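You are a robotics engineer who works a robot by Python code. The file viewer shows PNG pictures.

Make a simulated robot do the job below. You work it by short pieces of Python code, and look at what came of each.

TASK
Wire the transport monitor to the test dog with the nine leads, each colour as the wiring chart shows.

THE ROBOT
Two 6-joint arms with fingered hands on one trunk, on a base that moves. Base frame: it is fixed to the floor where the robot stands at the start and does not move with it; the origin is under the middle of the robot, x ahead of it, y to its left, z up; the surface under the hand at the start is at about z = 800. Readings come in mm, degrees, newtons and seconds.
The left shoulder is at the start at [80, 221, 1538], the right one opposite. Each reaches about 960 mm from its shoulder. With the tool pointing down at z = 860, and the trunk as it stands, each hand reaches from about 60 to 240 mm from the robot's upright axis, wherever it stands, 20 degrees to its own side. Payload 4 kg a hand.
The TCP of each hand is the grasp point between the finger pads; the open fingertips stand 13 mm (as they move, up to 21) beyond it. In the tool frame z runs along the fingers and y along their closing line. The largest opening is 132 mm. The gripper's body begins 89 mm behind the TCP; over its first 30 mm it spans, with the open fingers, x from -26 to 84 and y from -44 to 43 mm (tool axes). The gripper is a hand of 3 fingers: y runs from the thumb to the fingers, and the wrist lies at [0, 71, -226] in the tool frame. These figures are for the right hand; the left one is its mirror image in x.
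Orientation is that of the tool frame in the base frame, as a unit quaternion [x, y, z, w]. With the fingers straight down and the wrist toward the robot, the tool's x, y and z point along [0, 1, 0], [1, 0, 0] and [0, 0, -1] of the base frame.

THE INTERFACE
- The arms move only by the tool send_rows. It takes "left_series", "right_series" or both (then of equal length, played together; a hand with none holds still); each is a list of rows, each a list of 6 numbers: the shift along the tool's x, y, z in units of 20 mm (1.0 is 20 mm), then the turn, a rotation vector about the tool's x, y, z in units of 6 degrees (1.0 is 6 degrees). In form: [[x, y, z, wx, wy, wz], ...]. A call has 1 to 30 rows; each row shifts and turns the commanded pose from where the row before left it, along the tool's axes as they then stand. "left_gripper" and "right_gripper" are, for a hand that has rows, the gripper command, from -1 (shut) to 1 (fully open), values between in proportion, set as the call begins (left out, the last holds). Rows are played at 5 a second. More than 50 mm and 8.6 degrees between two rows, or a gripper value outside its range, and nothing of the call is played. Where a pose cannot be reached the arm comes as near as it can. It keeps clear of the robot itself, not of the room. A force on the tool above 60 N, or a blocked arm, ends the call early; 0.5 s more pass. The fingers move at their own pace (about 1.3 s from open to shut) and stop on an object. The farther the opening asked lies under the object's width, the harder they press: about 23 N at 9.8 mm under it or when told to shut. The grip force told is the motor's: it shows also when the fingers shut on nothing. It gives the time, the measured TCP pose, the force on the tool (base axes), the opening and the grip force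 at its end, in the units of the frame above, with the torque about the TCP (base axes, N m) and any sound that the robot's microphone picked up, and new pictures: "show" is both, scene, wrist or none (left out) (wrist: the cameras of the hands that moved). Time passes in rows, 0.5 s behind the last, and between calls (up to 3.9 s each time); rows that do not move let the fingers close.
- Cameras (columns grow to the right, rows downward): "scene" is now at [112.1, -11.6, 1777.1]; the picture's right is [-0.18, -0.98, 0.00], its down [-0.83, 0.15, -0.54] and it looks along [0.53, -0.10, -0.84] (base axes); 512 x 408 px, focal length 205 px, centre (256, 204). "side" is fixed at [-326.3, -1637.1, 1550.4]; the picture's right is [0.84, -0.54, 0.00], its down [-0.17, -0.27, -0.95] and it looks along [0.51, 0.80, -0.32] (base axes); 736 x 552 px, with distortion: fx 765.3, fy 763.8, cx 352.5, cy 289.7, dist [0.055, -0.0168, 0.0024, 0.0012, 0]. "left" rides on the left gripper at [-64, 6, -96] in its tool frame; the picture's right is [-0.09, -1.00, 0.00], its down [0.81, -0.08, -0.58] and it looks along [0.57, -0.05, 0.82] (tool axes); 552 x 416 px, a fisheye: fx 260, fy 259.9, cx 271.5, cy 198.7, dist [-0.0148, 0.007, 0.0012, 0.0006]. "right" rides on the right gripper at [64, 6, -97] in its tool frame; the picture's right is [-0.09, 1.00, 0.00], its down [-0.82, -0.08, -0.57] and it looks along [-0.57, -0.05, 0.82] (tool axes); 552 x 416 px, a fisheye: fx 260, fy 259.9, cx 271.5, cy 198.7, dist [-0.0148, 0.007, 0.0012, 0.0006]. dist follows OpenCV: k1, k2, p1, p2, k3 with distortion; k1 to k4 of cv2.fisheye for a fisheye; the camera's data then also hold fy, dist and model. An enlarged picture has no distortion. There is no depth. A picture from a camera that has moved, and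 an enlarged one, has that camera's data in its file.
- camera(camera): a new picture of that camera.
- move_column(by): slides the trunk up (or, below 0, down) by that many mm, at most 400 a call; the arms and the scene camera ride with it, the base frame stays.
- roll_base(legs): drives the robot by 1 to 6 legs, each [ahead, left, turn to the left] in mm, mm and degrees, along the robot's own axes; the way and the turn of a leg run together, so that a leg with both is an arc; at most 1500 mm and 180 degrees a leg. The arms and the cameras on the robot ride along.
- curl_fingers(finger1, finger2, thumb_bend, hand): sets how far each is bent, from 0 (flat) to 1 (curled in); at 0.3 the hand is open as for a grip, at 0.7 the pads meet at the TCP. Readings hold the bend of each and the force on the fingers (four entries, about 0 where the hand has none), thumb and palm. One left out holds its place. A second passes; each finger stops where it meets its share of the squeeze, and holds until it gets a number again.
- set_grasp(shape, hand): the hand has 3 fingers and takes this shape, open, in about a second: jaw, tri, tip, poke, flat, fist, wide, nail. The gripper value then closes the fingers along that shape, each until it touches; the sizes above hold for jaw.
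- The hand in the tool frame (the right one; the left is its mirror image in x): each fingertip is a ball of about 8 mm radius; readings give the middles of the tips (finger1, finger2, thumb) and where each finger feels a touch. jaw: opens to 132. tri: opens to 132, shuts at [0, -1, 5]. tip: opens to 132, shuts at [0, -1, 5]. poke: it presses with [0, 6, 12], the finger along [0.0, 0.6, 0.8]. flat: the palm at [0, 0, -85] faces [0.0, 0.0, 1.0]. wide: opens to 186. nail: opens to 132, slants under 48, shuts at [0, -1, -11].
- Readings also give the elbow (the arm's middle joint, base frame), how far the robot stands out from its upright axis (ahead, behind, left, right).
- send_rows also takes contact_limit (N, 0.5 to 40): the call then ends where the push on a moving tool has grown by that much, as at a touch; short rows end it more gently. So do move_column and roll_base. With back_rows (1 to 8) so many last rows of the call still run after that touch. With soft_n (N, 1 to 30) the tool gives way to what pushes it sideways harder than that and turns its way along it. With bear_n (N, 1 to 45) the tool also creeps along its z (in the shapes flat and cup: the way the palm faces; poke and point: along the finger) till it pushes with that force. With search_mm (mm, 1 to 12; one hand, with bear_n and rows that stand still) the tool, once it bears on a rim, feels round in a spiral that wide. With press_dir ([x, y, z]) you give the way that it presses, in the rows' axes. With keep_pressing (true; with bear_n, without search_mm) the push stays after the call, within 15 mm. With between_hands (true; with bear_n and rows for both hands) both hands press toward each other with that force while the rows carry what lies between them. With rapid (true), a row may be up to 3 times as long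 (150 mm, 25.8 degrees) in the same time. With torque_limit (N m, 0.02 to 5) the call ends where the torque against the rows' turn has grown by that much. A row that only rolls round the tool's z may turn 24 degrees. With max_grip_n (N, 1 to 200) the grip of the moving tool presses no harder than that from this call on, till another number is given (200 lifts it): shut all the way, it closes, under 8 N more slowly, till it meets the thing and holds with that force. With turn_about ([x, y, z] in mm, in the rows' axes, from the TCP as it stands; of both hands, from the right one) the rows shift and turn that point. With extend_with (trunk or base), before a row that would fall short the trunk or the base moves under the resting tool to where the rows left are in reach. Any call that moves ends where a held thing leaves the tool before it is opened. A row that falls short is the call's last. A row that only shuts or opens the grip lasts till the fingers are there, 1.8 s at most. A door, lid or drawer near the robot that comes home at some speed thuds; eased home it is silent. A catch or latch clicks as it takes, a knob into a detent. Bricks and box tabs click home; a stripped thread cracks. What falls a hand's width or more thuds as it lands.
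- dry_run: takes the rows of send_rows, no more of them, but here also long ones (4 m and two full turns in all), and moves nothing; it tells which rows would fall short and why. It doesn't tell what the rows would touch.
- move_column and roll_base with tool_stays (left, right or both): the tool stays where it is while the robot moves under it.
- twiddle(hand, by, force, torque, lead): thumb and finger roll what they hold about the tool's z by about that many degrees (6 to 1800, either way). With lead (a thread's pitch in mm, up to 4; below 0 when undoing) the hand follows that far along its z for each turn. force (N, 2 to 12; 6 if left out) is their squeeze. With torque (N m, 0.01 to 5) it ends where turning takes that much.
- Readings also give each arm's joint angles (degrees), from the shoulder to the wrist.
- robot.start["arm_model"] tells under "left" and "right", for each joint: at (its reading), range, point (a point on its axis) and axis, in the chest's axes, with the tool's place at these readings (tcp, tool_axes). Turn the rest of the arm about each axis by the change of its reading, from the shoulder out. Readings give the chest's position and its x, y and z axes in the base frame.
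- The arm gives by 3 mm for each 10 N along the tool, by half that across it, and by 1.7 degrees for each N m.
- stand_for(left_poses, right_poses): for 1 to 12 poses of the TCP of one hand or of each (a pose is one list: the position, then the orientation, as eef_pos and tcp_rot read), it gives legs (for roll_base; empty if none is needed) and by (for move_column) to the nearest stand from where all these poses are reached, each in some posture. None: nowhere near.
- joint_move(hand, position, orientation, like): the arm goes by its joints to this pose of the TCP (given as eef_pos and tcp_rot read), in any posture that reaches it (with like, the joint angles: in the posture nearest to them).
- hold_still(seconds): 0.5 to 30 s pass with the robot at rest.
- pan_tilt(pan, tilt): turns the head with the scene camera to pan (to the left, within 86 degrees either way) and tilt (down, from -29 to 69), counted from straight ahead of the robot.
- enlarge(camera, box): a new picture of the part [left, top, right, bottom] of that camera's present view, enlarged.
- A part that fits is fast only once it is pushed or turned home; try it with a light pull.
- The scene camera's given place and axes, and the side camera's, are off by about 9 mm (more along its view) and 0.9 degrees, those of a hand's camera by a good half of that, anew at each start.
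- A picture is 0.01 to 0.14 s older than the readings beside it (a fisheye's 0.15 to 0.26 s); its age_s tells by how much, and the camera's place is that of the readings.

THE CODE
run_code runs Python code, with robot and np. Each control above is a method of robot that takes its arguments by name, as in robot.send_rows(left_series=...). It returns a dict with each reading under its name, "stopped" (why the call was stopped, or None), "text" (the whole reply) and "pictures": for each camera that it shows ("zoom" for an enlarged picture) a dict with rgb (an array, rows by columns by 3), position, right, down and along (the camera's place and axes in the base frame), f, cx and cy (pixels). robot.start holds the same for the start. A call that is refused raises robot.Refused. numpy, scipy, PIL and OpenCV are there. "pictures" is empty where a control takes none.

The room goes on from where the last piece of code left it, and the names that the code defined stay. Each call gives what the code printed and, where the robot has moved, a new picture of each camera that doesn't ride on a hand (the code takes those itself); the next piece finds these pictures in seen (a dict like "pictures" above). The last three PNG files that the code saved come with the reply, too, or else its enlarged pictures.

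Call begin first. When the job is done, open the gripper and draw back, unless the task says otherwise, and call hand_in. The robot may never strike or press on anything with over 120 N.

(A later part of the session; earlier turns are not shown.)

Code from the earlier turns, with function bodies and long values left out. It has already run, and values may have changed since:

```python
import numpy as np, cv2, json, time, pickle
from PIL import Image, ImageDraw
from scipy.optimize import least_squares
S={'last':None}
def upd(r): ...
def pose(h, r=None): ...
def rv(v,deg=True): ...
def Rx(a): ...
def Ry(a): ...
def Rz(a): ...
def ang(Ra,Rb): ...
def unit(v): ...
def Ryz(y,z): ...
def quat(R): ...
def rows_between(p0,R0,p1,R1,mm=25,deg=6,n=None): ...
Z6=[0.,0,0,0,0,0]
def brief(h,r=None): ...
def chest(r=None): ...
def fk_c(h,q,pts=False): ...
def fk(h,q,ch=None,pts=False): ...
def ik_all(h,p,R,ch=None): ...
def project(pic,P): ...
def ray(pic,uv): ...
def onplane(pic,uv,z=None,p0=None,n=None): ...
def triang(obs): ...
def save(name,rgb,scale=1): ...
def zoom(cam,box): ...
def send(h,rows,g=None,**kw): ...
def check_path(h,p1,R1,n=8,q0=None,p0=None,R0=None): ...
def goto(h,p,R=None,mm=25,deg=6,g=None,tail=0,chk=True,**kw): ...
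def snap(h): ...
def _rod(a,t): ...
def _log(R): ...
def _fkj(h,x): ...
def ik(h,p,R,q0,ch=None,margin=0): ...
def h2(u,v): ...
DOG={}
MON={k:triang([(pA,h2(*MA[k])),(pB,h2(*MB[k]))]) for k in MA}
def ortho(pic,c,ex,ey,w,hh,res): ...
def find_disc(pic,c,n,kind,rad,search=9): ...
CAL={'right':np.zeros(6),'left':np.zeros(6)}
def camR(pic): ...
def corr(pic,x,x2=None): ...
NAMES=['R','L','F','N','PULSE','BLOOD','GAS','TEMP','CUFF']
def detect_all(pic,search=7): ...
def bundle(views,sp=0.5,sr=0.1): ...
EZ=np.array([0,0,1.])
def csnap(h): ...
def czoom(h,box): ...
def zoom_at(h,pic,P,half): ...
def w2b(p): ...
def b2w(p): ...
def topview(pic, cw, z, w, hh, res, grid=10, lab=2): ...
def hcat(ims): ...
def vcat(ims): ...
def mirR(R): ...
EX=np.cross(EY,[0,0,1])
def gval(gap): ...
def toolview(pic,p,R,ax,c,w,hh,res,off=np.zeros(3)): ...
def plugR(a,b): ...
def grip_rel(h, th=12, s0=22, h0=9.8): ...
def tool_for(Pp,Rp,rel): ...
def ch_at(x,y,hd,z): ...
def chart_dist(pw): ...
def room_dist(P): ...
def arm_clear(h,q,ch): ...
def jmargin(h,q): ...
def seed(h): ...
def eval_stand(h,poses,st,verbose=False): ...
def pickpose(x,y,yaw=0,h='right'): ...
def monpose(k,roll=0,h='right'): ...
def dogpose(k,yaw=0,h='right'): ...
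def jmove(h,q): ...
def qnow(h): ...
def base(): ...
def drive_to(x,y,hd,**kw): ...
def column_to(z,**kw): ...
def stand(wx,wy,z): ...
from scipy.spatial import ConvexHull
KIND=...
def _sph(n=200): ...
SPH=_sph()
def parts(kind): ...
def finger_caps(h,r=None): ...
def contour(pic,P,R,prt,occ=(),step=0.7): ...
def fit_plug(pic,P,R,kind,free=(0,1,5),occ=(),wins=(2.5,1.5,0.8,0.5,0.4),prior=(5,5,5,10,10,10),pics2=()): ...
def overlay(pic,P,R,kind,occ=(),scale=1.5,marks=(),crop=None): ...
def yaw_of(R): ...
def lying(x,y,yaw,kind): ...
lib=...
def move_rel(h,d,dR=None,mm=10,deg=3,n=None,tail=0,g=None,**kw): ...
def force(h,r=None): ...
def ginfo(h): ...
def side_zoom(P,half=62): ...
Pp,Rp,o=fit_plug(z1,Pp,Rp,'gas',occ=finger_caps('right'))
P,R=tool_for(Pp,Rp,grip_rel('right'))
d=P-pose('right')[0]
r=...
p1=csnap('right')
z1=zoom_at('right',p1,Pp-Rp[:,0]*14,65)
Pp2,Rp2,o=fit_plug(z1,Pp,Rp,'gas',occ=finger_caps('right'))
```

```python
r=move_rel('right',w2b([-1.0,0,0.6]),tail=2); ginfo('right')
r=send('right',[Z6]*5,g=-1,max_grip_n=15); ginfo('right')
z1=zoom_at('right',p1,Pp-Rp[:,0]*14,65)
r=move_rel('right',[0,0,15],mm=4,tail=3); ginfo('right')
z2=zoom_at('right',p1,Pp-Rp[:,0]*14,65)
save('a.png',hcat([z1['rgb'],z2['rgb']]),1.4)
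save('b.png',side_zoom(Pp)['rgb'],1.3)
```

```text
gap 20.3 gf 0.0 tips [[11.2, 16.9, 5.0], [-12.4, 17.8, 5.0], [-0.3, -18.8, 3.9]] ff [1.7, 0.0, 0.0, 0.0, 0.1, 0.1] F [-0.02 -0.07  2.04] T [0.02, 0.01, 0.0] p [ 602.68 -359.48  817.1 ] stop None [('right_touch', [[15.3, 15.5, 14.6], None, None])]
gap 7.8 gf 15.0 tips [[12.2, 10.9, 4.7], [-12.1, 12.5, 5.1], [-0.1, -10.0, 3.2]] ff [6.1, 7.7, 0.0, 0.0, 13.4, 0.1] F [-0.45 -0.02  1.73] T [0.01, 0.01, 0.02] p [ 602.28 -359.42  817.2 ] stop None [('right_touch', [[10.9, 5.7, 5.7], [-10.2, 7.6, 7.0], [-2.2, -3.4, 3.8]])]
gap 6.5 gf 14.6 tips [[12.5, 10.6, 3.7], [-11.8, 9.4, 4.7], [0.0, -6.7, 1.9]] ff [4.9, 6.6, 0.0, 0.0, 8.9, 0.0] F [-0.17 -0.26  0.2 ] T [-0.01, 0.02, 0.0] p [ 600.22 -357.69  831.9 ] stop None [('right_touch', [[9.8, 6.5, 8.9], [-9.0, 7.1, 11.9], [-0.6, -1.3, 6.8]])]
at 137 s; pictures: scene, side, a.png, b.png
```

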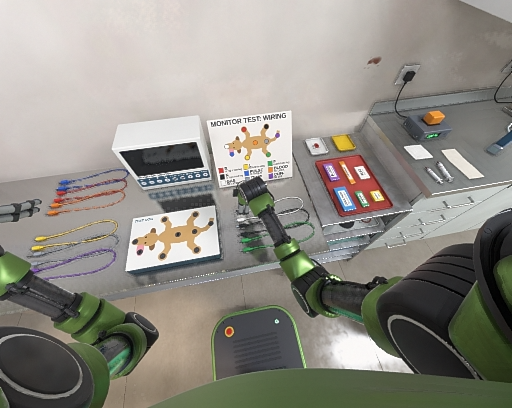

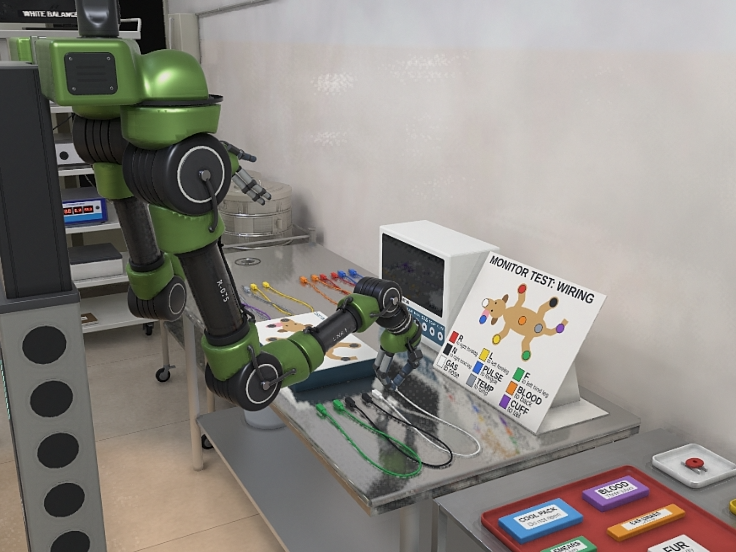

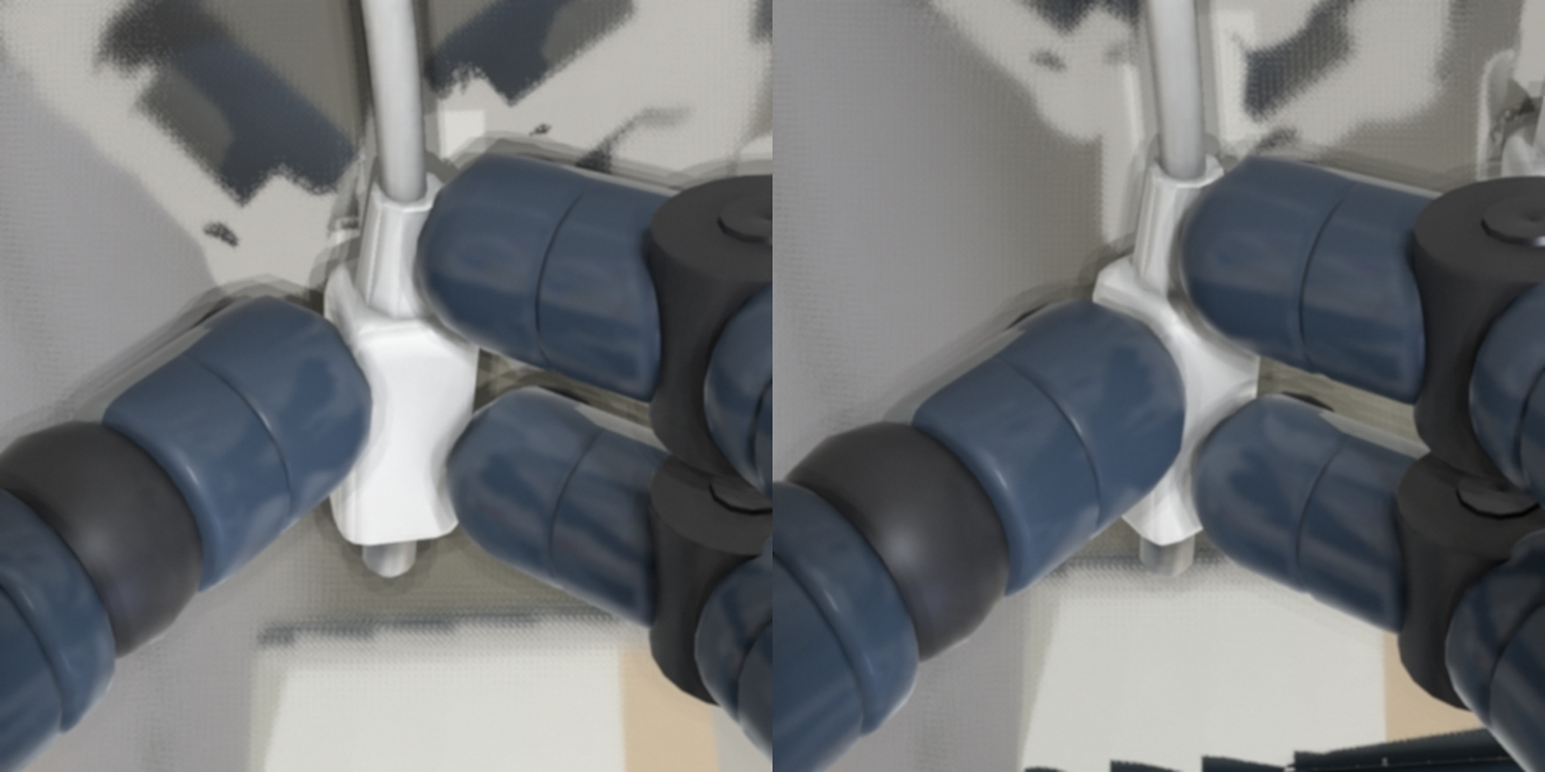

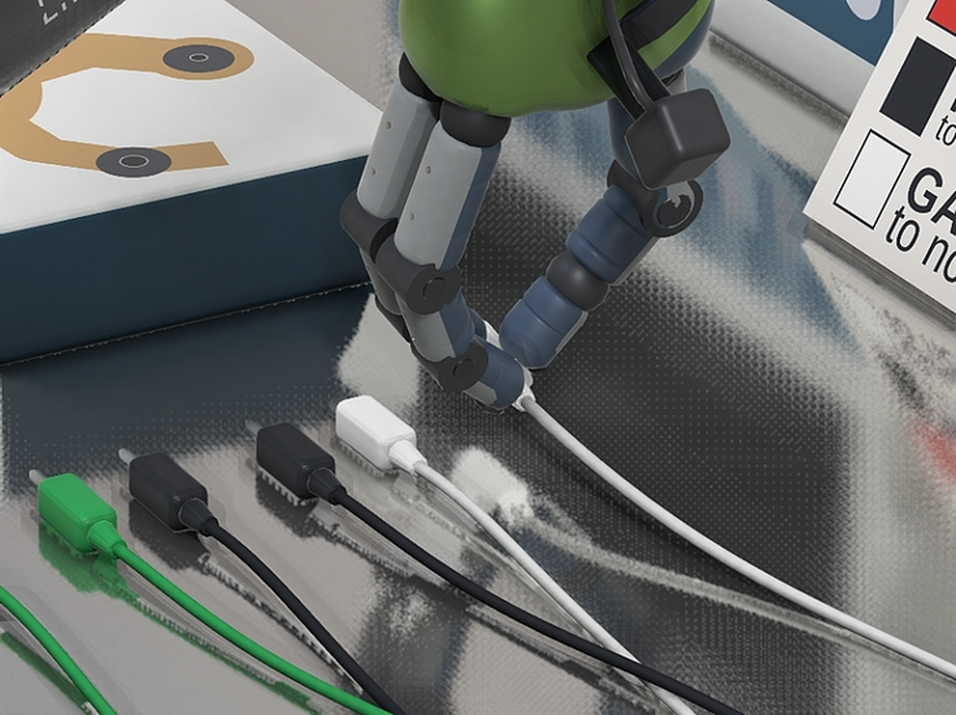

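```python
r=move_rel('right',[0,0,-10],mm=4); 
r=move_rel('right',[0,0,-8],mm=1,contact_limit=2.5); ginfo('right')
r=send('right',[Z6]*4,g=gval(19)); ginfo('right')
r=move_rel('right',[0,0,20],mm=5,tail=3); ginfo('right')
TZ=799.0
p1=csnap('right'); z1=zoom_at('right',p1,Pp-Rp[:,0]*14,65)
Pp,Rp=lying(601.5,-337.3,90.3,'gas')
Pp,Rp,o=fit_plug(z1,Pp,Rp,'gas',occ=finger_caps('right'),wins=(4,3,2,1,0.5,0.4)); print(b2w(Pp),yaw_of(Rp),o)
overlay(z1,Pp,Rp,'gas',finger_caps('right')).save('a.png')
```

```text
gap 6.4 gf 15.0 tips [[12.5, 10.6, 3.7], [-11.8, 9.4, 4.7], [0.0, -6.7, 1.9]] ff [5.3, 6.7, 0.0, 0.1, 9.1, 0.1] F [ 0.42 -0.16 -0.4 ] T [0.0, -0.02, -0.01] p [ 600.54 -359.07  820.7 ] stop stopped in row 4 (right hand): the force on the tool changed by as much as was asked; the commanded pose now lies on the row's line, as far along as the tool got [('right_touch', [[9.5, 6.9, 10.6], [-9.8, 6.6, 12.0], [-1.0, -1.6, 6.8]])]
gap 19.9 gf 0.1 tips [[11.3, 18.3, 6.3], [-12.5, 16.6, 5.0], [0.8, -18.1, 3.7]] ff [0.0, 0.0, 0.0, 0.0, 0.1, 0.0] F [-0.12  0.37  0.1 ] T [-0.02, 0.01, -0.03] p [ 600.76 -359.25  820.5 ] stop None []
gap 19.9 gf 0.1 tips [[11.3, 18.3, 6.3], [-12.5, 16.6, 5.0], [0.0, -18.8, 3.5]] ff [0.0, 0.0, 0.0, 0.1, 0.0, 0.0] F [-0.01  0.26  0.18] T [-0.02, 0.02, 0.01] p [ 601.18 -359.51  841.5 ] stop None []
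[ 602.77 -336.68  805.  ] 83.89842075506118 {'x': array([ 0.61, -1.27,  0.  ,  0.  ,  0.  , -6.4 ]), 'inl': 0.756578947368421, 'n': 152}
at 142 s; pictures: scene, side, a.png
```

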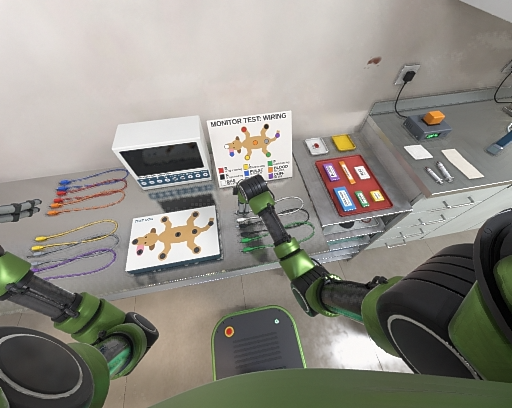

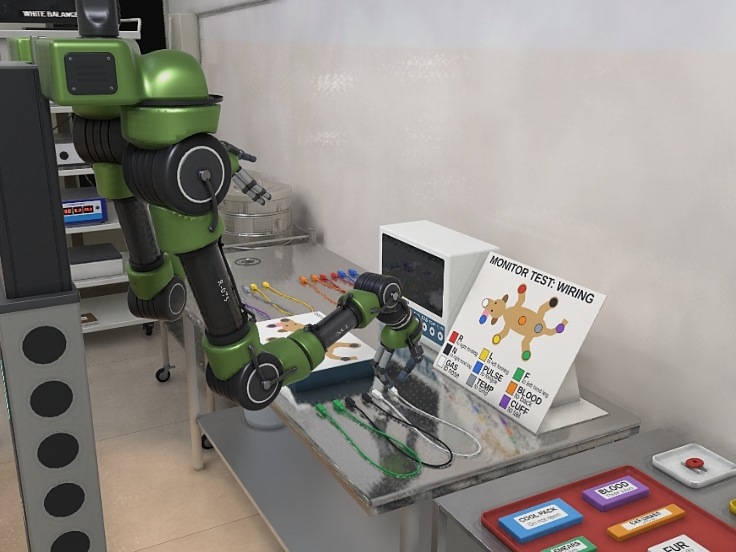

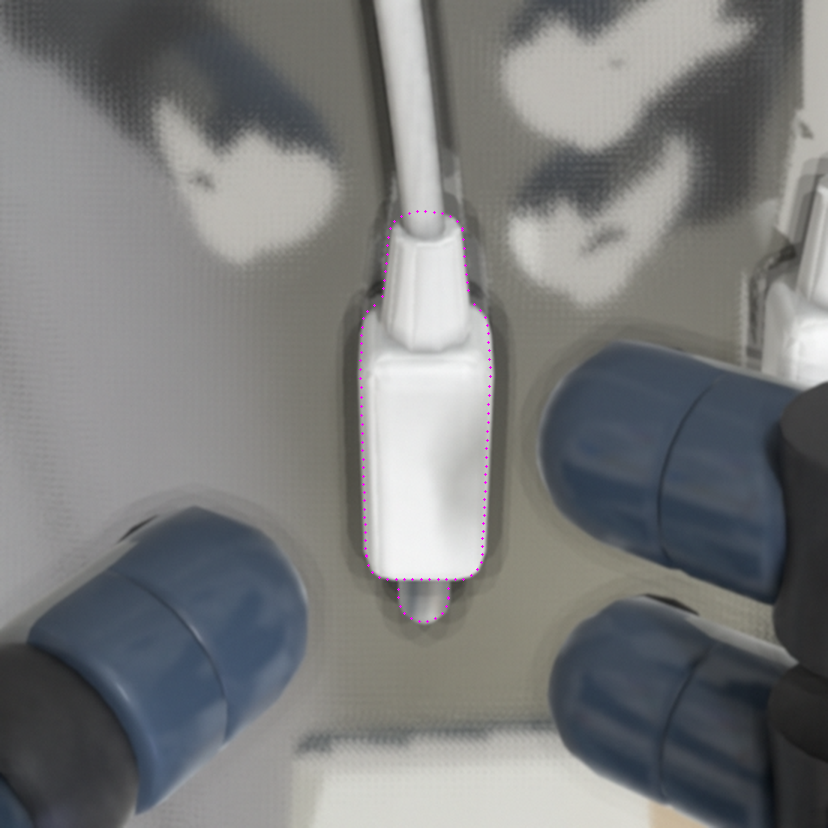

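```python
def draw_caps(im,pic,p,R,T,scale,col):
    d=ImageDraw.Draw(im)
    for i in range(3):
        dd=np.array([0,17,-15.5]) if i<2 else np.array([0,-12,-19])
        X=np.vstack([c+(8 if i<2 else 9)*SPH for c in (T[i],T[i]+dd)])@R.T+p
        uv=project(pic,X); uv=(uv[ConvexHull(uv).vertices]+0.5)*scale-0.5
        d.line([tuple(a) for a in np.vstack([uv,uv[:1]])],fill=col)
p,R=pose('right')
T=np.array([[12,18,5],[-12,18,5],[0,-19,3.7]])
im=overlay(z1,None,None,None,scale=2)
draw_caps(im,z1,p,R,T,2,(255,0,255))
draw_caps(im,z1,p+R@np.array([1.0,-0.3,2.3]),R,T,2,(0,255,0))
im.save('a.png')
print(R.T@(z1['position']-p), R.T@camR(z1))
```

```text
[ 66.85   8.82 -99.51] [[-0.1  -0.82 -0.57]
 [ 1.   -0.08 -0.05]
 [-0.   -0.57  0.82]]
at 142 s; pictures: a.png
```

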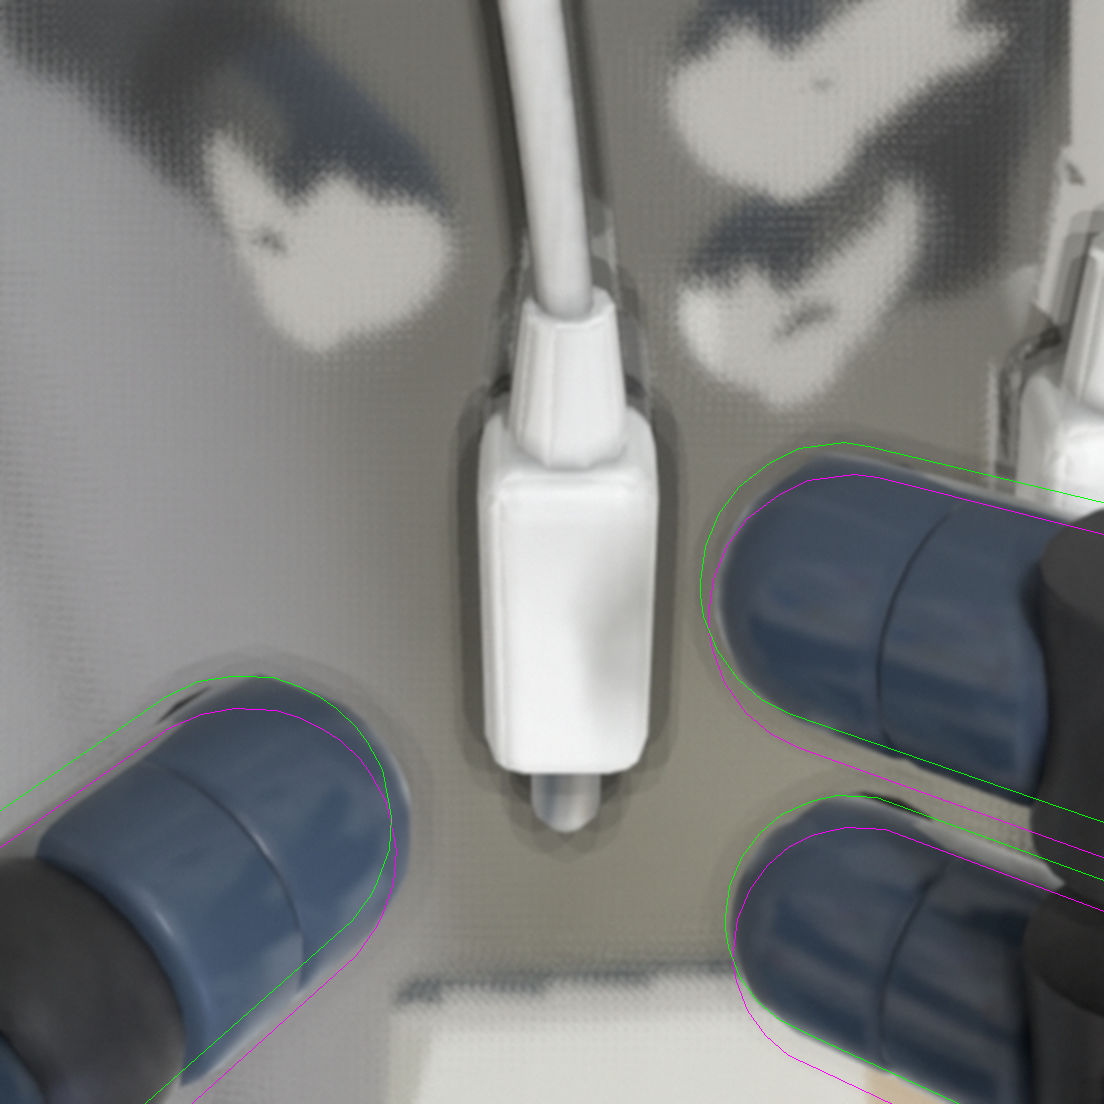

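```python
Rc=R.T@camR(z1)
CAL['right'][:3]+=Rc.T@np.array([-0.3,-0.4,-2.2])
pL,RL=pose('left'); RcL=np.array([[-0.09,-1,0],[0.81,-0.08,-0.58],[0.57,-0.05,0.82]]).T
CAL['left'][:3]+=RcL.T@np.array([0,0,-2.1])
for k in NAMES: DOG[k]=DOG[k]+[0,0,2.0]; MON[k]=MON[k]+[0,0,2.0]
TZ=800.0
lib = r'''
def grip_rel(h,th=6,s0=20,ph=4,h0=None,hh=6):
    t=np.radians(th); z=np.array([np.sin(t),0,-np.cos(t)]); x=np.array([-np.cos(t),0,-np.sin(t)])
    if h=='left': x=-x
    R=Rx(ph if h=='right' else -ph)@np.c_[x,np.cross(z,x),z]
    nails=np.array([[16.4,16,14.3],[-16.4,16,14.3],[4.5,-17,13.2],[-4.5,-17,13.2]])@R.T
    c=R@np.array([0,0.3,4.3])
    return np.array([-s0-c[0],-c[1],(-nails[:,2].min()-hh) if h0 is None else h0]),R
def look_plug(h,Pp,Rp,kind,half=65,wins=(4,3,2,1,0.5,0.4),free=(0,1,5),name='a.png'):
    p,R=pose(h); pic=cam_model(h)
    z=zoom_at(h,pic,Pp-Rp[:,0]*12,half); oc=finger_caps(h)
    P,R,o=fit_plug(z,Pp,Rp,kind,occ=oc,wins=wins,free=free); S['z']=z
    print('plug',b2w(P),'yaw',round(yaw_of(R),1),'inl',round(o['inl'],2),o['n'],o['x'])
    im=overlay(z,P,R,kind,oc,scale=1.3)
    if name: im.save(name)
    S['im']=im
    return P,R
CAMT={}
def cam_model(h):
    p,R=pose(h); t,Rc=CAMT[h]; A=R@Rc
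    return dict(position=p+R@t,right=A[:,0],down=A[:,1],along=A[:,2],f=260.,fy=259.9,cx=271.5,cy=198.7,dist=np.array([-0.0148,0.007,0.0012,0.0006]),model='fisheye')
def touch_down(h,d=-EZ,maxd=8,lim=2.0):
    r=move_rel(h,np.array(d)*maxd,mm=1,contact_limit=lim)
    for i in range(8):
        r=send(h,[Z6]*3)
        f=-force(h)@np.array(d)
        if f>0.9: break
        move_rel(h,np.array(d)*0.6)
    return f
'''
open('lib11.py','w').write(lib); exec(lib)
p1=csnap('right'); p,R=pose('right'); CAMT['right']=(R.T@(p1['position']-p),R.T@camR(p1)); print(CAMT)
Pp,Rp=lying(602.8,-336.7,84,'gas')
Pp,Rp=look_plug('right',Pp,Rp,'gas')
P,R=tool_for(Pp,Rp,grip_rel('right')); print(b2w(P))
r=goto('right',P+[0,0,16],R,g=gval(19),tail=2)
Pp,Rp=look_plug('right',Pp,Rp,'gas')
P,R=tool_for(Pp,Rp,grip_rel('right'))
r=goto('right',P+[0,0,4],R,mm=4)
print(touch_down('right')); ginfo('right')
Pp,Rp=look_plug('right',Pp,Rp,'gas'); p,R=pose('right'); print('tool in plug',Rp.T@(p-Pp))
```

```text
{'right': (array([  66.56,    8.42, -101.71]), array([[-0.1 , -0.82, -0.57],
       [ 1.  , -0.08, -0.05],
       [-0.  , -0.57,  0.82]]))}
plug [ 603.24 -335.8   806.  ] yaw 83.9 inl 0.57 152 [ 0.94 -0.34  0.    0.    0.   -0.15]
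[ 601.64 -356.2   814.78]
plug [ 602.55 -336.26  806.  ] yaw 83.9 inl 0.59 155 [-0.54  0.63  0.    0.    0.    0.08]
1.72
gap 19.2 gf 0.1 tips [[11.3, 18.3, 6.3], [-12.5, 16.6, 5.0], [-0.5, -18.9, 3.0]] ff [0.1, 0.1, 0.0, 0.0, 1.6, 0.1] F [-0.48  0.02  1.72] T [0.0, -0.03, 0.01] p [ 601.33 -356.69  815.2 ] stop None [('right_touch', [None, None, [4.8, -19.5, 15.2]])]
plug [ 602.79 -335.56  806.  ] yaw 83.9 inl 0.6 149 [ 0.72 -0.16  0.    0.    0.   -0.03]
tool in plug [-21.16  -0.8    9.2 ]
at 147 s; pictures: scene, side, a.png
```

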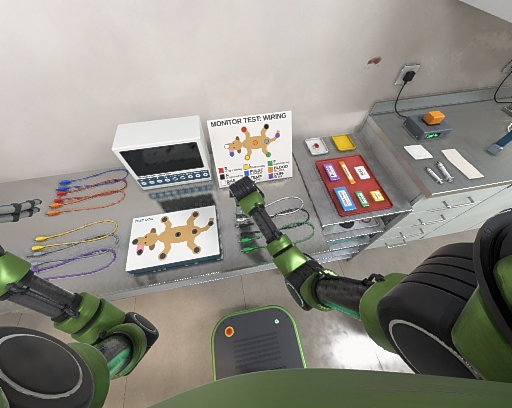

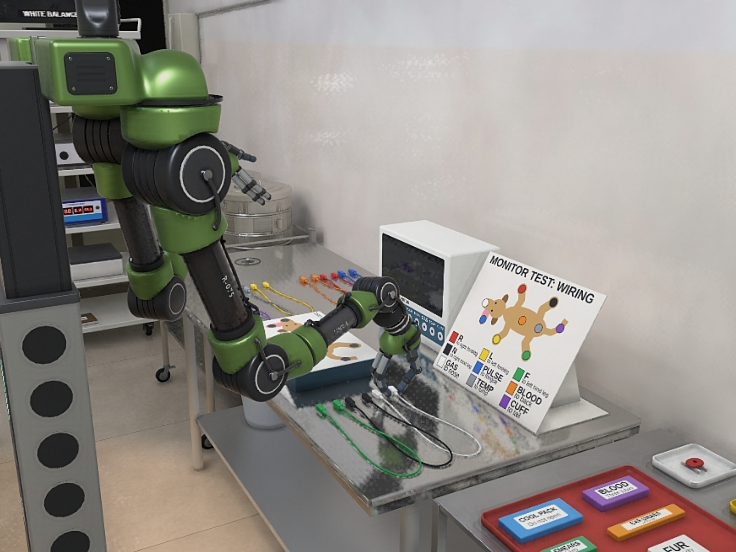

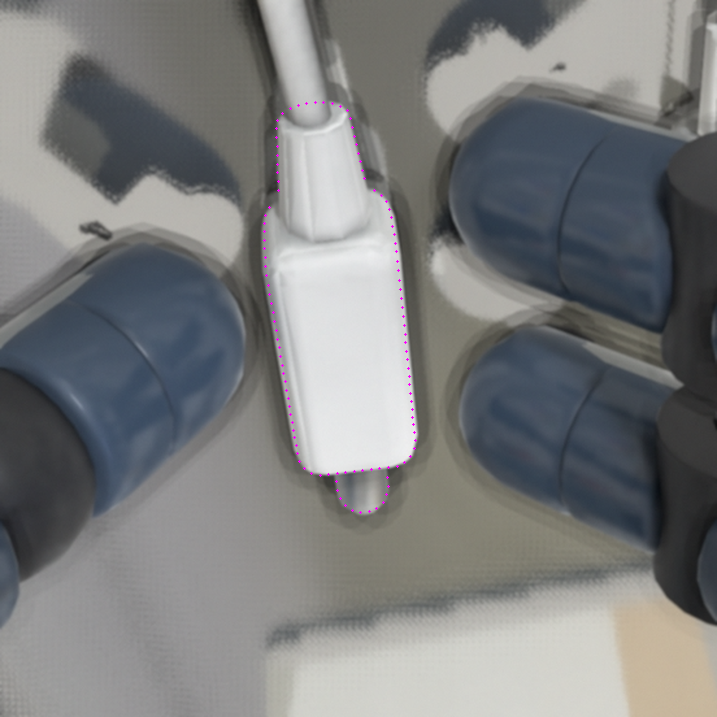

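```python
P,R=tool_for(Pp,Rp,grip_rel('right',ph=0.5,s0=19))
r=goto('right',P+[0,0,3],R,mm=4)
print(touch_down('right')); ginfo('right')
r=send('right',[Z6]*5,g=-1,max_grip_n=12); ginfo('right')
pic=cam_model('right'); z1=zoom_at('right',pic,Pp-Rp[:,0]*12,60)
r=move_rel('right',[0,0,10],mm=3,tail=3); ginfo('right')
z2=zoom_at('right',pic,Pp-Rp[:,0]*12,60)
r=upd(robot.hold_still(seconds=8)); ginfo('right')
z3=zoom_at('right',pic,Pp-Rp[:,0]*12,60)
save('a.png',hcat([z1['rgb'],z2['rgb'],z3['rgb']]),1.0)
```

```text
1.07
gap 18.6 gf 0.1 tips [[12.3, 18.3, 6.0], [-12.5, 16.6, 5.0], [-0.5, -18.9, 3.0]] ff [1.6, 0.0, 0.0, 0.0, 0.0, 0.0] F [-0.35  0.66  1.07] T [0.02, 0.02, -0.03] p [ 601.22 -355.39  815.6 ] stop None [('right_touch', [[15.9, 16.7, 15.1], None, None])]
gap 9.1 gf 11.5 tips [[11.8, 12.4, 5.4], [-12.7, 13.1, 5.3], [-0.1, -11.7, 3.8]] ff [7.2, 5.0, 0.0, 0.0, 11.0, 0.0] F [-0.14  0.04  1.47] T [0.01, -0.01, -0.01] p [ 601.23 -355.49  815.4 ] stop None [('right_touch', [[11.4, 7.3, 7.0], [-12.8, 6.3, 5.1], [0.3, -5.7, 3.8]])]
gap 9.0 gf 12.3 tips [[11.8, 12.4, 5.4], [-12.7, 13.1, 5.3], [-0.1, -11.7, 3.8]] ff [5.8, 5.0, 0.1, 0.1, 10.8, 0.1] F [-0.05 -0.09 -0.12] T [0.01, 0.01, 0.0] p [ 600.47 -354.86  824.8 ] stop None [('right_touch', [[9.6, 6.4, 4.9], [-11.4, 7.6, 5.3], [-0.5, -5.0, 4.6]])]
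gap 8.7 gf 12.3 tips [[11.8, 12.4, 5.4], [-12.7, 13.1, 5.3], [-0.1, -11.7, 3.8]] ff [6.2, 4.9, 0.1, 0.0, 11.1, 0.0] F [ 0.01  0.03 -0.13] T [0.0, 0.01, -0.01] p [ 600.37 -354.87  824.7 ] stop None [('right_touch', [[10.3, 5.4, 5.1], [-12.4, 7.3, 5.3], [0.1, -5.5, 4.2]])]
at 161 s; pictures: scene, side, a.png
```

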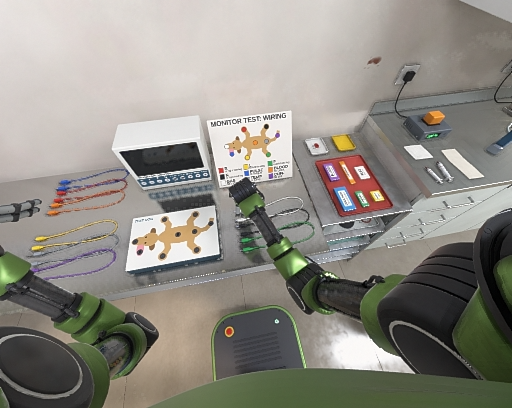

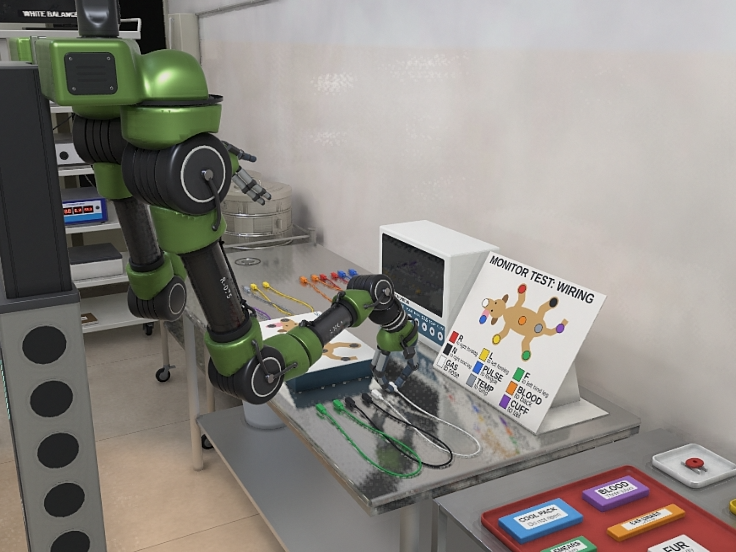

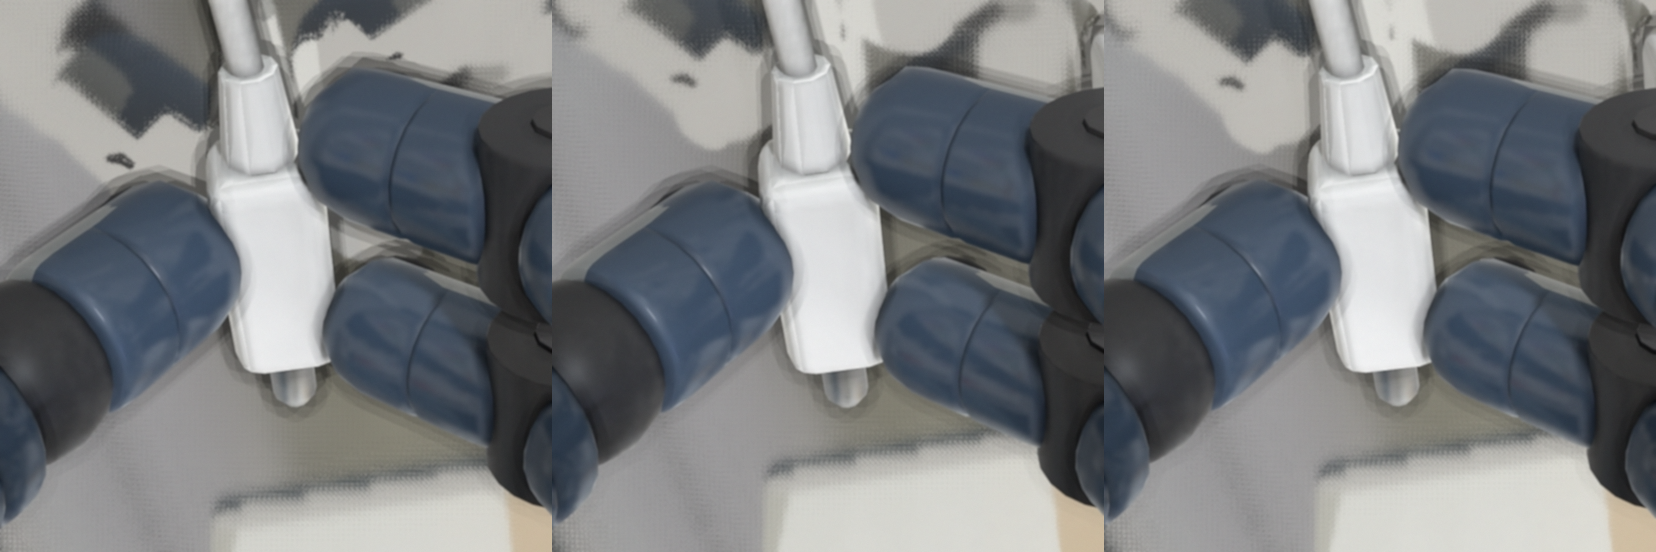

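```python
p,R=pose('right')
# in-hand pose from the picture taken on the bench (height known)
relp,relR=grip_rel('right',ph=0.5,s0=19)
Rp0=R@relR.T; Pp0=p-Rp0@relp
oc=finger_caps('right')
Pq,Rq,o=fit_plug(z3,Pp0,Rp0,'gas',free=(0,1,5),occ=oc,wins=(2,1,0.5,0.4)); print(o)
HELD={'t':R.T@(Pq-p),'R':R.T@Rq,'kind':'gas'}; print(HELD)
overlay(z3,Pq,Rq,'gas',oc).save('a.png')
def tool_from_plug(Pp,Rp): 
    Rt=Rp@HELD['R'].T; return np.array(Pp)-Rt@HELD['t'],Rt
Pm,Rm=tool_from_plug(w2b([720,-220,890]),plugR(EX,EZ))
for wy in [-330,-200,-100,0,100,200]:
    eval_stand('right',[(Pm,Rm)],stand(30,wy,1357),True)
for wy in [0,100,200]:
    eval_stand('right',[tool_from_plug(MON['GAS'],plugR(EX,EZ))],stand(30,wy,1320),True)
```

```text
{'x': array([-0.11,  0.4 ,  0.  ,  0.  ,  0.  ,  1.12]), 'inl': 0.8877551020408163, 'n': 98}
{'t': array([-18.21,   0.65,  11.77]), 'R': array([[-0.99,  0.02, -0.1 ],
       [ 0.02,  1.  ,  0.01],
       [ 0.1 ,  0.01, -0.99]]), 'kind': 'gas'}
  unreachable [ 700.65 -220.36  899.8 ]
   [ 700.65 -220.36  899.8 ] [ -25.   44.   54.  -40. -109.  -71.] 6 105
   [ 700.65 -220.36  899.8 ] [ -17.   37.   67.  -41. -107.  -82.] 8 105
   [ 700.65 -220.36  899.8 ] [  -7.   33.   73.  -41. -103.  -91.] 12 105
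   [ 700.65 -220.36  899.8 ] [  3.  32.  74. -40. -97. -98.] 18 105
   [ 700.65 -220.36  899.8 ] [  13.   35.   70.  -37.  -90. -105.] 25 105
   [ 789.03 -154.41  859.65] [-12.  57.  29. -40. -90. -73.] 4 8
   [ 789.03 -154.41  859.65] [ -3.  52.  39. -40. -89. -83.] 14 8
   [ 789.03 -154.41  859.65] [  5.  52.  38. -39. -83. -90.] 13 8
at 161 s; pictures: a.png
```

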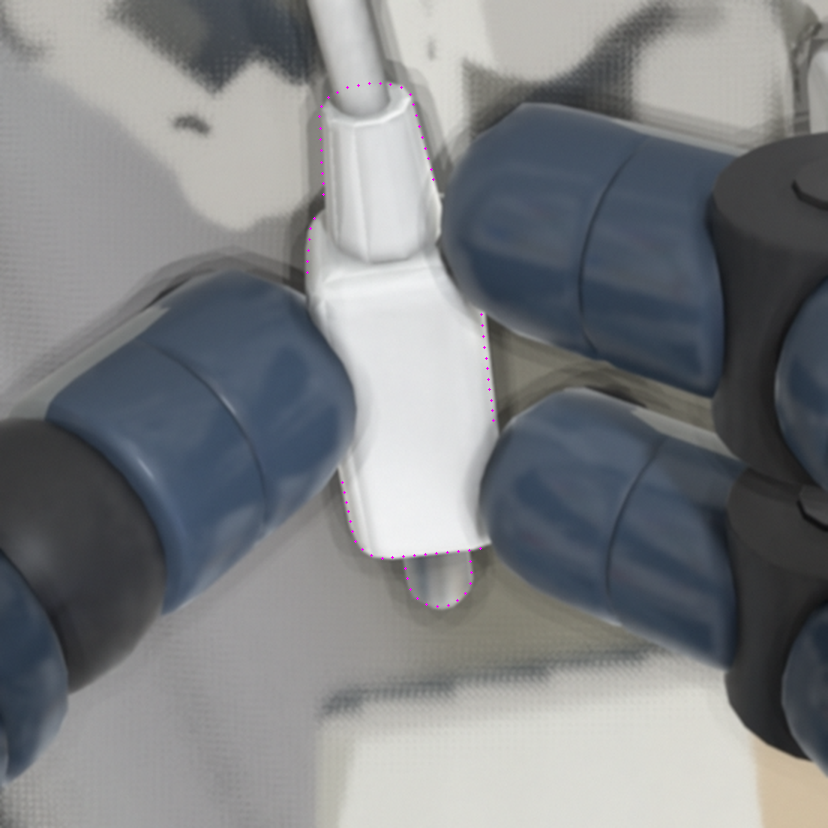

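```python
def yawR(y): return plugR(w2b([np.cos(np.radians(y)),np.sin(np.radians(y)),0]),EZ)
def goto_plug(Pp,Rp,h='right',**kw):
    P,R=tool_from_plug(Pp,Rp); return goto(h,P,R,**kw)
r=goto_plug(w2b([640,-320,850]),yawR(75),mm=12,deg=4); ginfo('right')
r=goto_plug(w2b([690,-270,885]),yawR(45),mm=12,deg=4); ginfo('right')
st=stand(30,-100,1340); drive_to(*st[:3],tool_stays='right'); ginfo('right')
r=goto_plug(w2b([720,-220,885]),yawR(10),mm=12,deg=4); ginfo('right')
st=stand(40,150,1310); drive_to(*st[:3],tool_stays='right'); column_to(1300,tool_stays='right'); ginfo('right'); brief('right')
p1=csnap('right'); save('a.png',p1['rgb'],2)
```

```text
gap 8.7 gf 11.6 tips [[11.8, 12.4, 5.4], [-12.7, 13.1, 5.3], [-0.1, -11.7, 3.8]] ff [6.1, 4.9, 0.0, 0.1, 11.0, 0.1] F [-0.52  0.16 -0.8 ] T [-0.02, -0.03, 0.01] p [ 635.79 -338.69  860.7 ] stop None [('right_touch', [[9.6, 6.0, 5.2], [-11.7, 7.0, 4.9], [0.3, -5.3, 4.4]])]
gap 8.7 gf 11.9 tips [[11.8, 12.4, 5.4], [-12.7, 13.1, 5.3], [-0.1, -11.7, 3.8]] ff [6.0, 5.0, 0.0, 0.0, 11.0, 0.0] F [ 0.45 -1.67  0.3 ] T [0.03, 0.0, 0.01] p [ 676.5  -284.61  895.6 ] stop None [('right_touch', [[9.3, 6.3, 4.9], [-12.3, 6.8, 4.5], [0.4, -6.6, 4.4]])]
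base [25.1, -101.2, -5.1] None
gap 8.7 gf 12.5 tips [[11.8, 12.4, 5.4], [-12.7, 13.1, 5.3], [-0.1, -11.7, 3.8]] ff [5.9, 4.9, 0.0, 0.1, 10.8, 0.1] F [-0.37 -0.33  0.  ] T [-0.04, 0.02, 0.0] p [ 674.95 -281.84  893.9 ] stop None [('right_touch', [[10.1, 6.1, 5.2], [-12.3, 7.3, 5.3], [0.6, -5.7, 4.0]])]
gap 8.3 gf 12.2 tips [[11.8, 12.4, 5.4], [-12.7, 13.1, 5.3], [-0.1, -11.7, 3.8]] ff [5.1, 5.3, 0.1, 0.1, 10.5, 0.0] F [-0.01  0.1  -0.7 ] T [0.01, -0.03, -0.02] p [ 702.5  -223.09  895.2 ] stop None [('right_touch', [[10.1, 7.1, 4.9], [-13.0, 7.0, 4.3], [0.1, -6.5, 4.0]])]
base [55.8, 145.9, -5.2] None
chest [56.8, 150.0, 1301.5] None
gap 8.8 gf 12.4 tips [[11.8, 12.4, 5.4], [-12.7, 13.1, 5.3], [-0.1, -11.7, 3.8]] ff [5.9, 5.2, 0.0, 0.0, 11.2, 0.0] F [-0.76 -0.47 -1.5 ] T [0.01, 0.01, 0.03] p [ 700.83 -222.44  896.6 ] stop None [('right_touch', [[10.2, 7.6, 4.2], [-11.6, 7.0, 4.2], [-0.4, -6.2, 4.4]])]
right p [ 678.6 -283.1  896.6] y [-0.06  1.    0.01] z [ 0.1   0.02 -0.99] F [-0.8, -0.4, -1.5] gap 8.8 gf 12.4 stop None q [9.5, 31.9, 0.0, 84.7, -35.4, -95.6, -116.3]
at 179 s; pictures: scene, side, a.png
```

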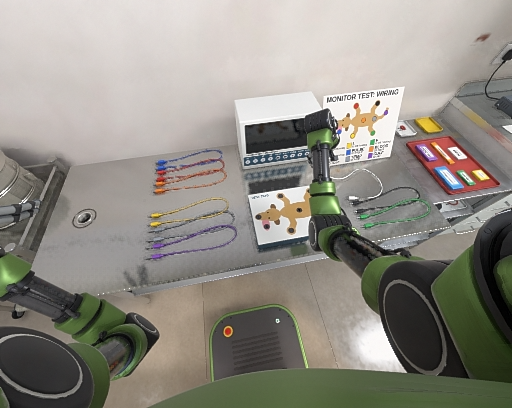

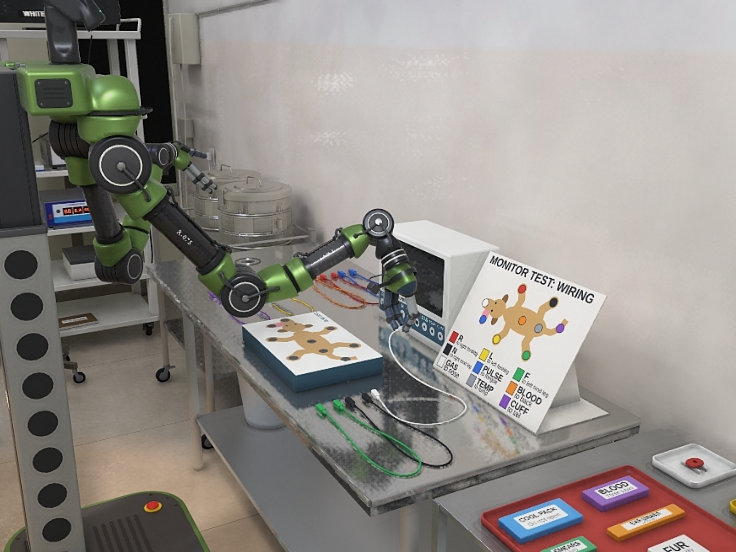

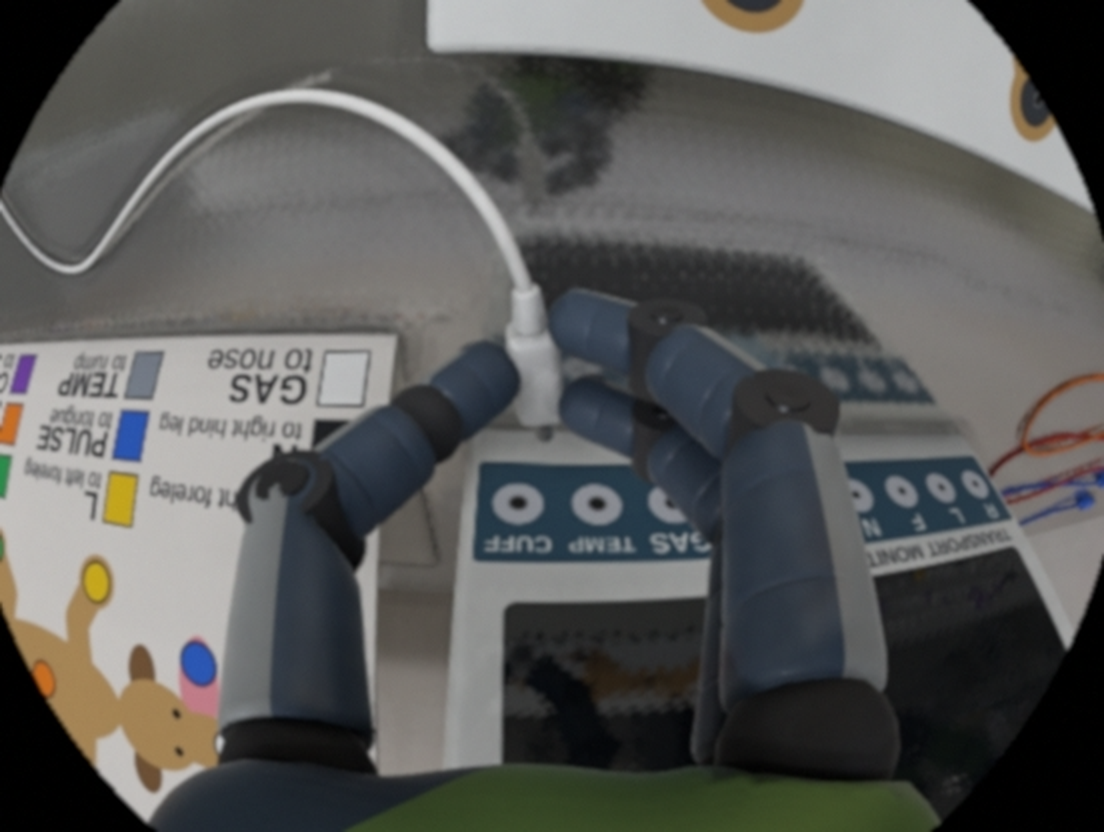

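```python
lib = r'''
def localize(h,pics,verbose=True,search=5):
    obs=[]
    for pic in pics:
        for k,d in detect_all(pic,search).items(): obs.append((pic,(DOG if k[0]=='d' else MON)[k[1:]],d['uv'],k,0.15*max(1,pic['f']/520)))
    if not obs: print('no discs'); return np.zeros(6)
    def f(x): return np.concatenate([(project(corr(pic,np.zeros(6),x),P)[0]-uv)/s for pic,P,uv,k,s in obs]+[x/np.array([1.5]*3+[0.12]*3)])
    s=least_squares(f,np.zeros(6),loss='soft_l1',f_scale=2); sdv=np.sqrt(np.diag(np.linalg.inv(s.jac.T@s.jac)))
    if verbose: print('loc',[o[3] for o in obs],b2w(s.x[:3]),s.x[3:],'sd',sdv[:3],'rms',round(float(np.sqrt(np.mean(s.fun**2))),2))
    return s.x
def true_pose(h,pic,x):
    p,R=pose(h); dR=rv(x[3:]); c=np.array(pic['position'])
    return c+x[:3]+dR@(p-c), dR@R
def refit_held(h,z,free=(0,1,5),wins=(1.5,1,0.5,0.4),prior=(5,5,5,10,10,10)):
    p,R=pose(h); oc=finger_caps(h)
    P,Rq,o=fit_plug(z,p+R@HELD['t'],R@HELD['R'],HELD['kind'],free=free,occ=oc,wins=wins,prior=prior)
    HELD['t']=R.T@(P-p); HELD['R']=R.T@Rq; print('held',o['x'],round(o['inl'],2),o['n'],HELD['t'])
    return P,Rq,oc
def sock(where,k): return (MON[k],EX) if where=='m' else (DOG[k],-EZ)
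def measure(where,k,h='right',half=60,name='a.png',**kw):
    Sx,ax=sock(where,k); L=KIND[HELD['kind']]['L']
    pic=csnap(h); p,R=pose(h); tip=p+R@(HELD['t']+HELD['R'][:,0]*L)
    z=zoom_at(h,pic,p+R@(HELD['t']-HELD['R'][:,0]*6),half)
    x=localize(h,[pic,z]); P,Rq,oc=refit_held(h,z,**kw)
    pt,Rt=true_pose(h,pic,x); Pp=pt+Rt@HELD['t']; Rp=Rt@HELD['R']; tip=Pp+Rp[:,0]*L
    zc=corr(z,np.zeros(6),x); off=b2w(Sx-tip)
    print('socket - tip (work)',off,'axis',b2w(Rp[:,0]),'top',b2w(Rp[:,2]))
    im=overlay(zc,Pp,Rp,HELD['kind'],[(o-p)@R@Rt.T+pt for o in oc],scale=1.4,marks=[Sx,tip+ax*((Sx-tip)@ax)])
    if name: hcat([im,Image.fromarray(pic['rgb']).resize((1024,772),Image.LANCZOS)]).save(name)
    S['tp']=(pt,Rt); S['z']=zc; S['pic']=pic
    return Pp,Rp,tip
def move_plug(h,Pp,Rp,Pn,Rn,**kw):
    # move by the difference between the plug's measured pose and the wanted one
    pt,Rt=Pp-Rp@HELD['R'].T@HELD['t'],Rp@HELD['R'].T; p1,R1=tool_from_plug(Pn,Rn)
    tail=kw.pop('tail',0); rows=rows_between(pt,Rt,p1,R1,kw.pop('mm',5),kw.pop('deg',2))+[Z6]*tail
    return send(h,rows,**kw)
'''
open('lib12.py','w').write(lib); exec(lib)
Rn=plugR(EX,EZ); L=KIND['gas']['L']
r=goto_plug(MON['GAS']-EX*(L+35)+[0,0,10],Rn,mm=12,deg=4)
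r=goto_plug(MON['GAS']-EX*(L+15),Rn,mm=6,tail=3); brief('right')
Pp,Rp,tip=measure('m','GAS')
save('b.png',side_zoom(MON['GAS']+[0,0,100],130)['rgb'],1.3)
```

```text
right p [ 749.9 -220.5  858.6] y [0.11 0.99 0.01] z [ 0.11  0.   -0.99] F [0.0, -0.8, 0.0] gap 9.3 gf 11.7 stop None q [1.7, 41.6, 0.0, 61.0, -39.3, -94.4, -94.5]
loc ['mR', 'mL', 'mF', 'mN', 'mGAS'] [ 0.3   0.02 -0.79] [ 0.02  0.   -0.08] sd [0.28 0.27 0.3 ] rms 0.26
held [-0.22 -0.41  0.    0.    0.   -0.14] 0.98 98 [-18.     0.24  11.74]
socket - tip (work) [13.07 -0.12  1.72] axis [ 1. -0.  0.] top [-0.   -0.01  1.  ]
at 183 s; pictures: scene, side, a.png, b.png
```

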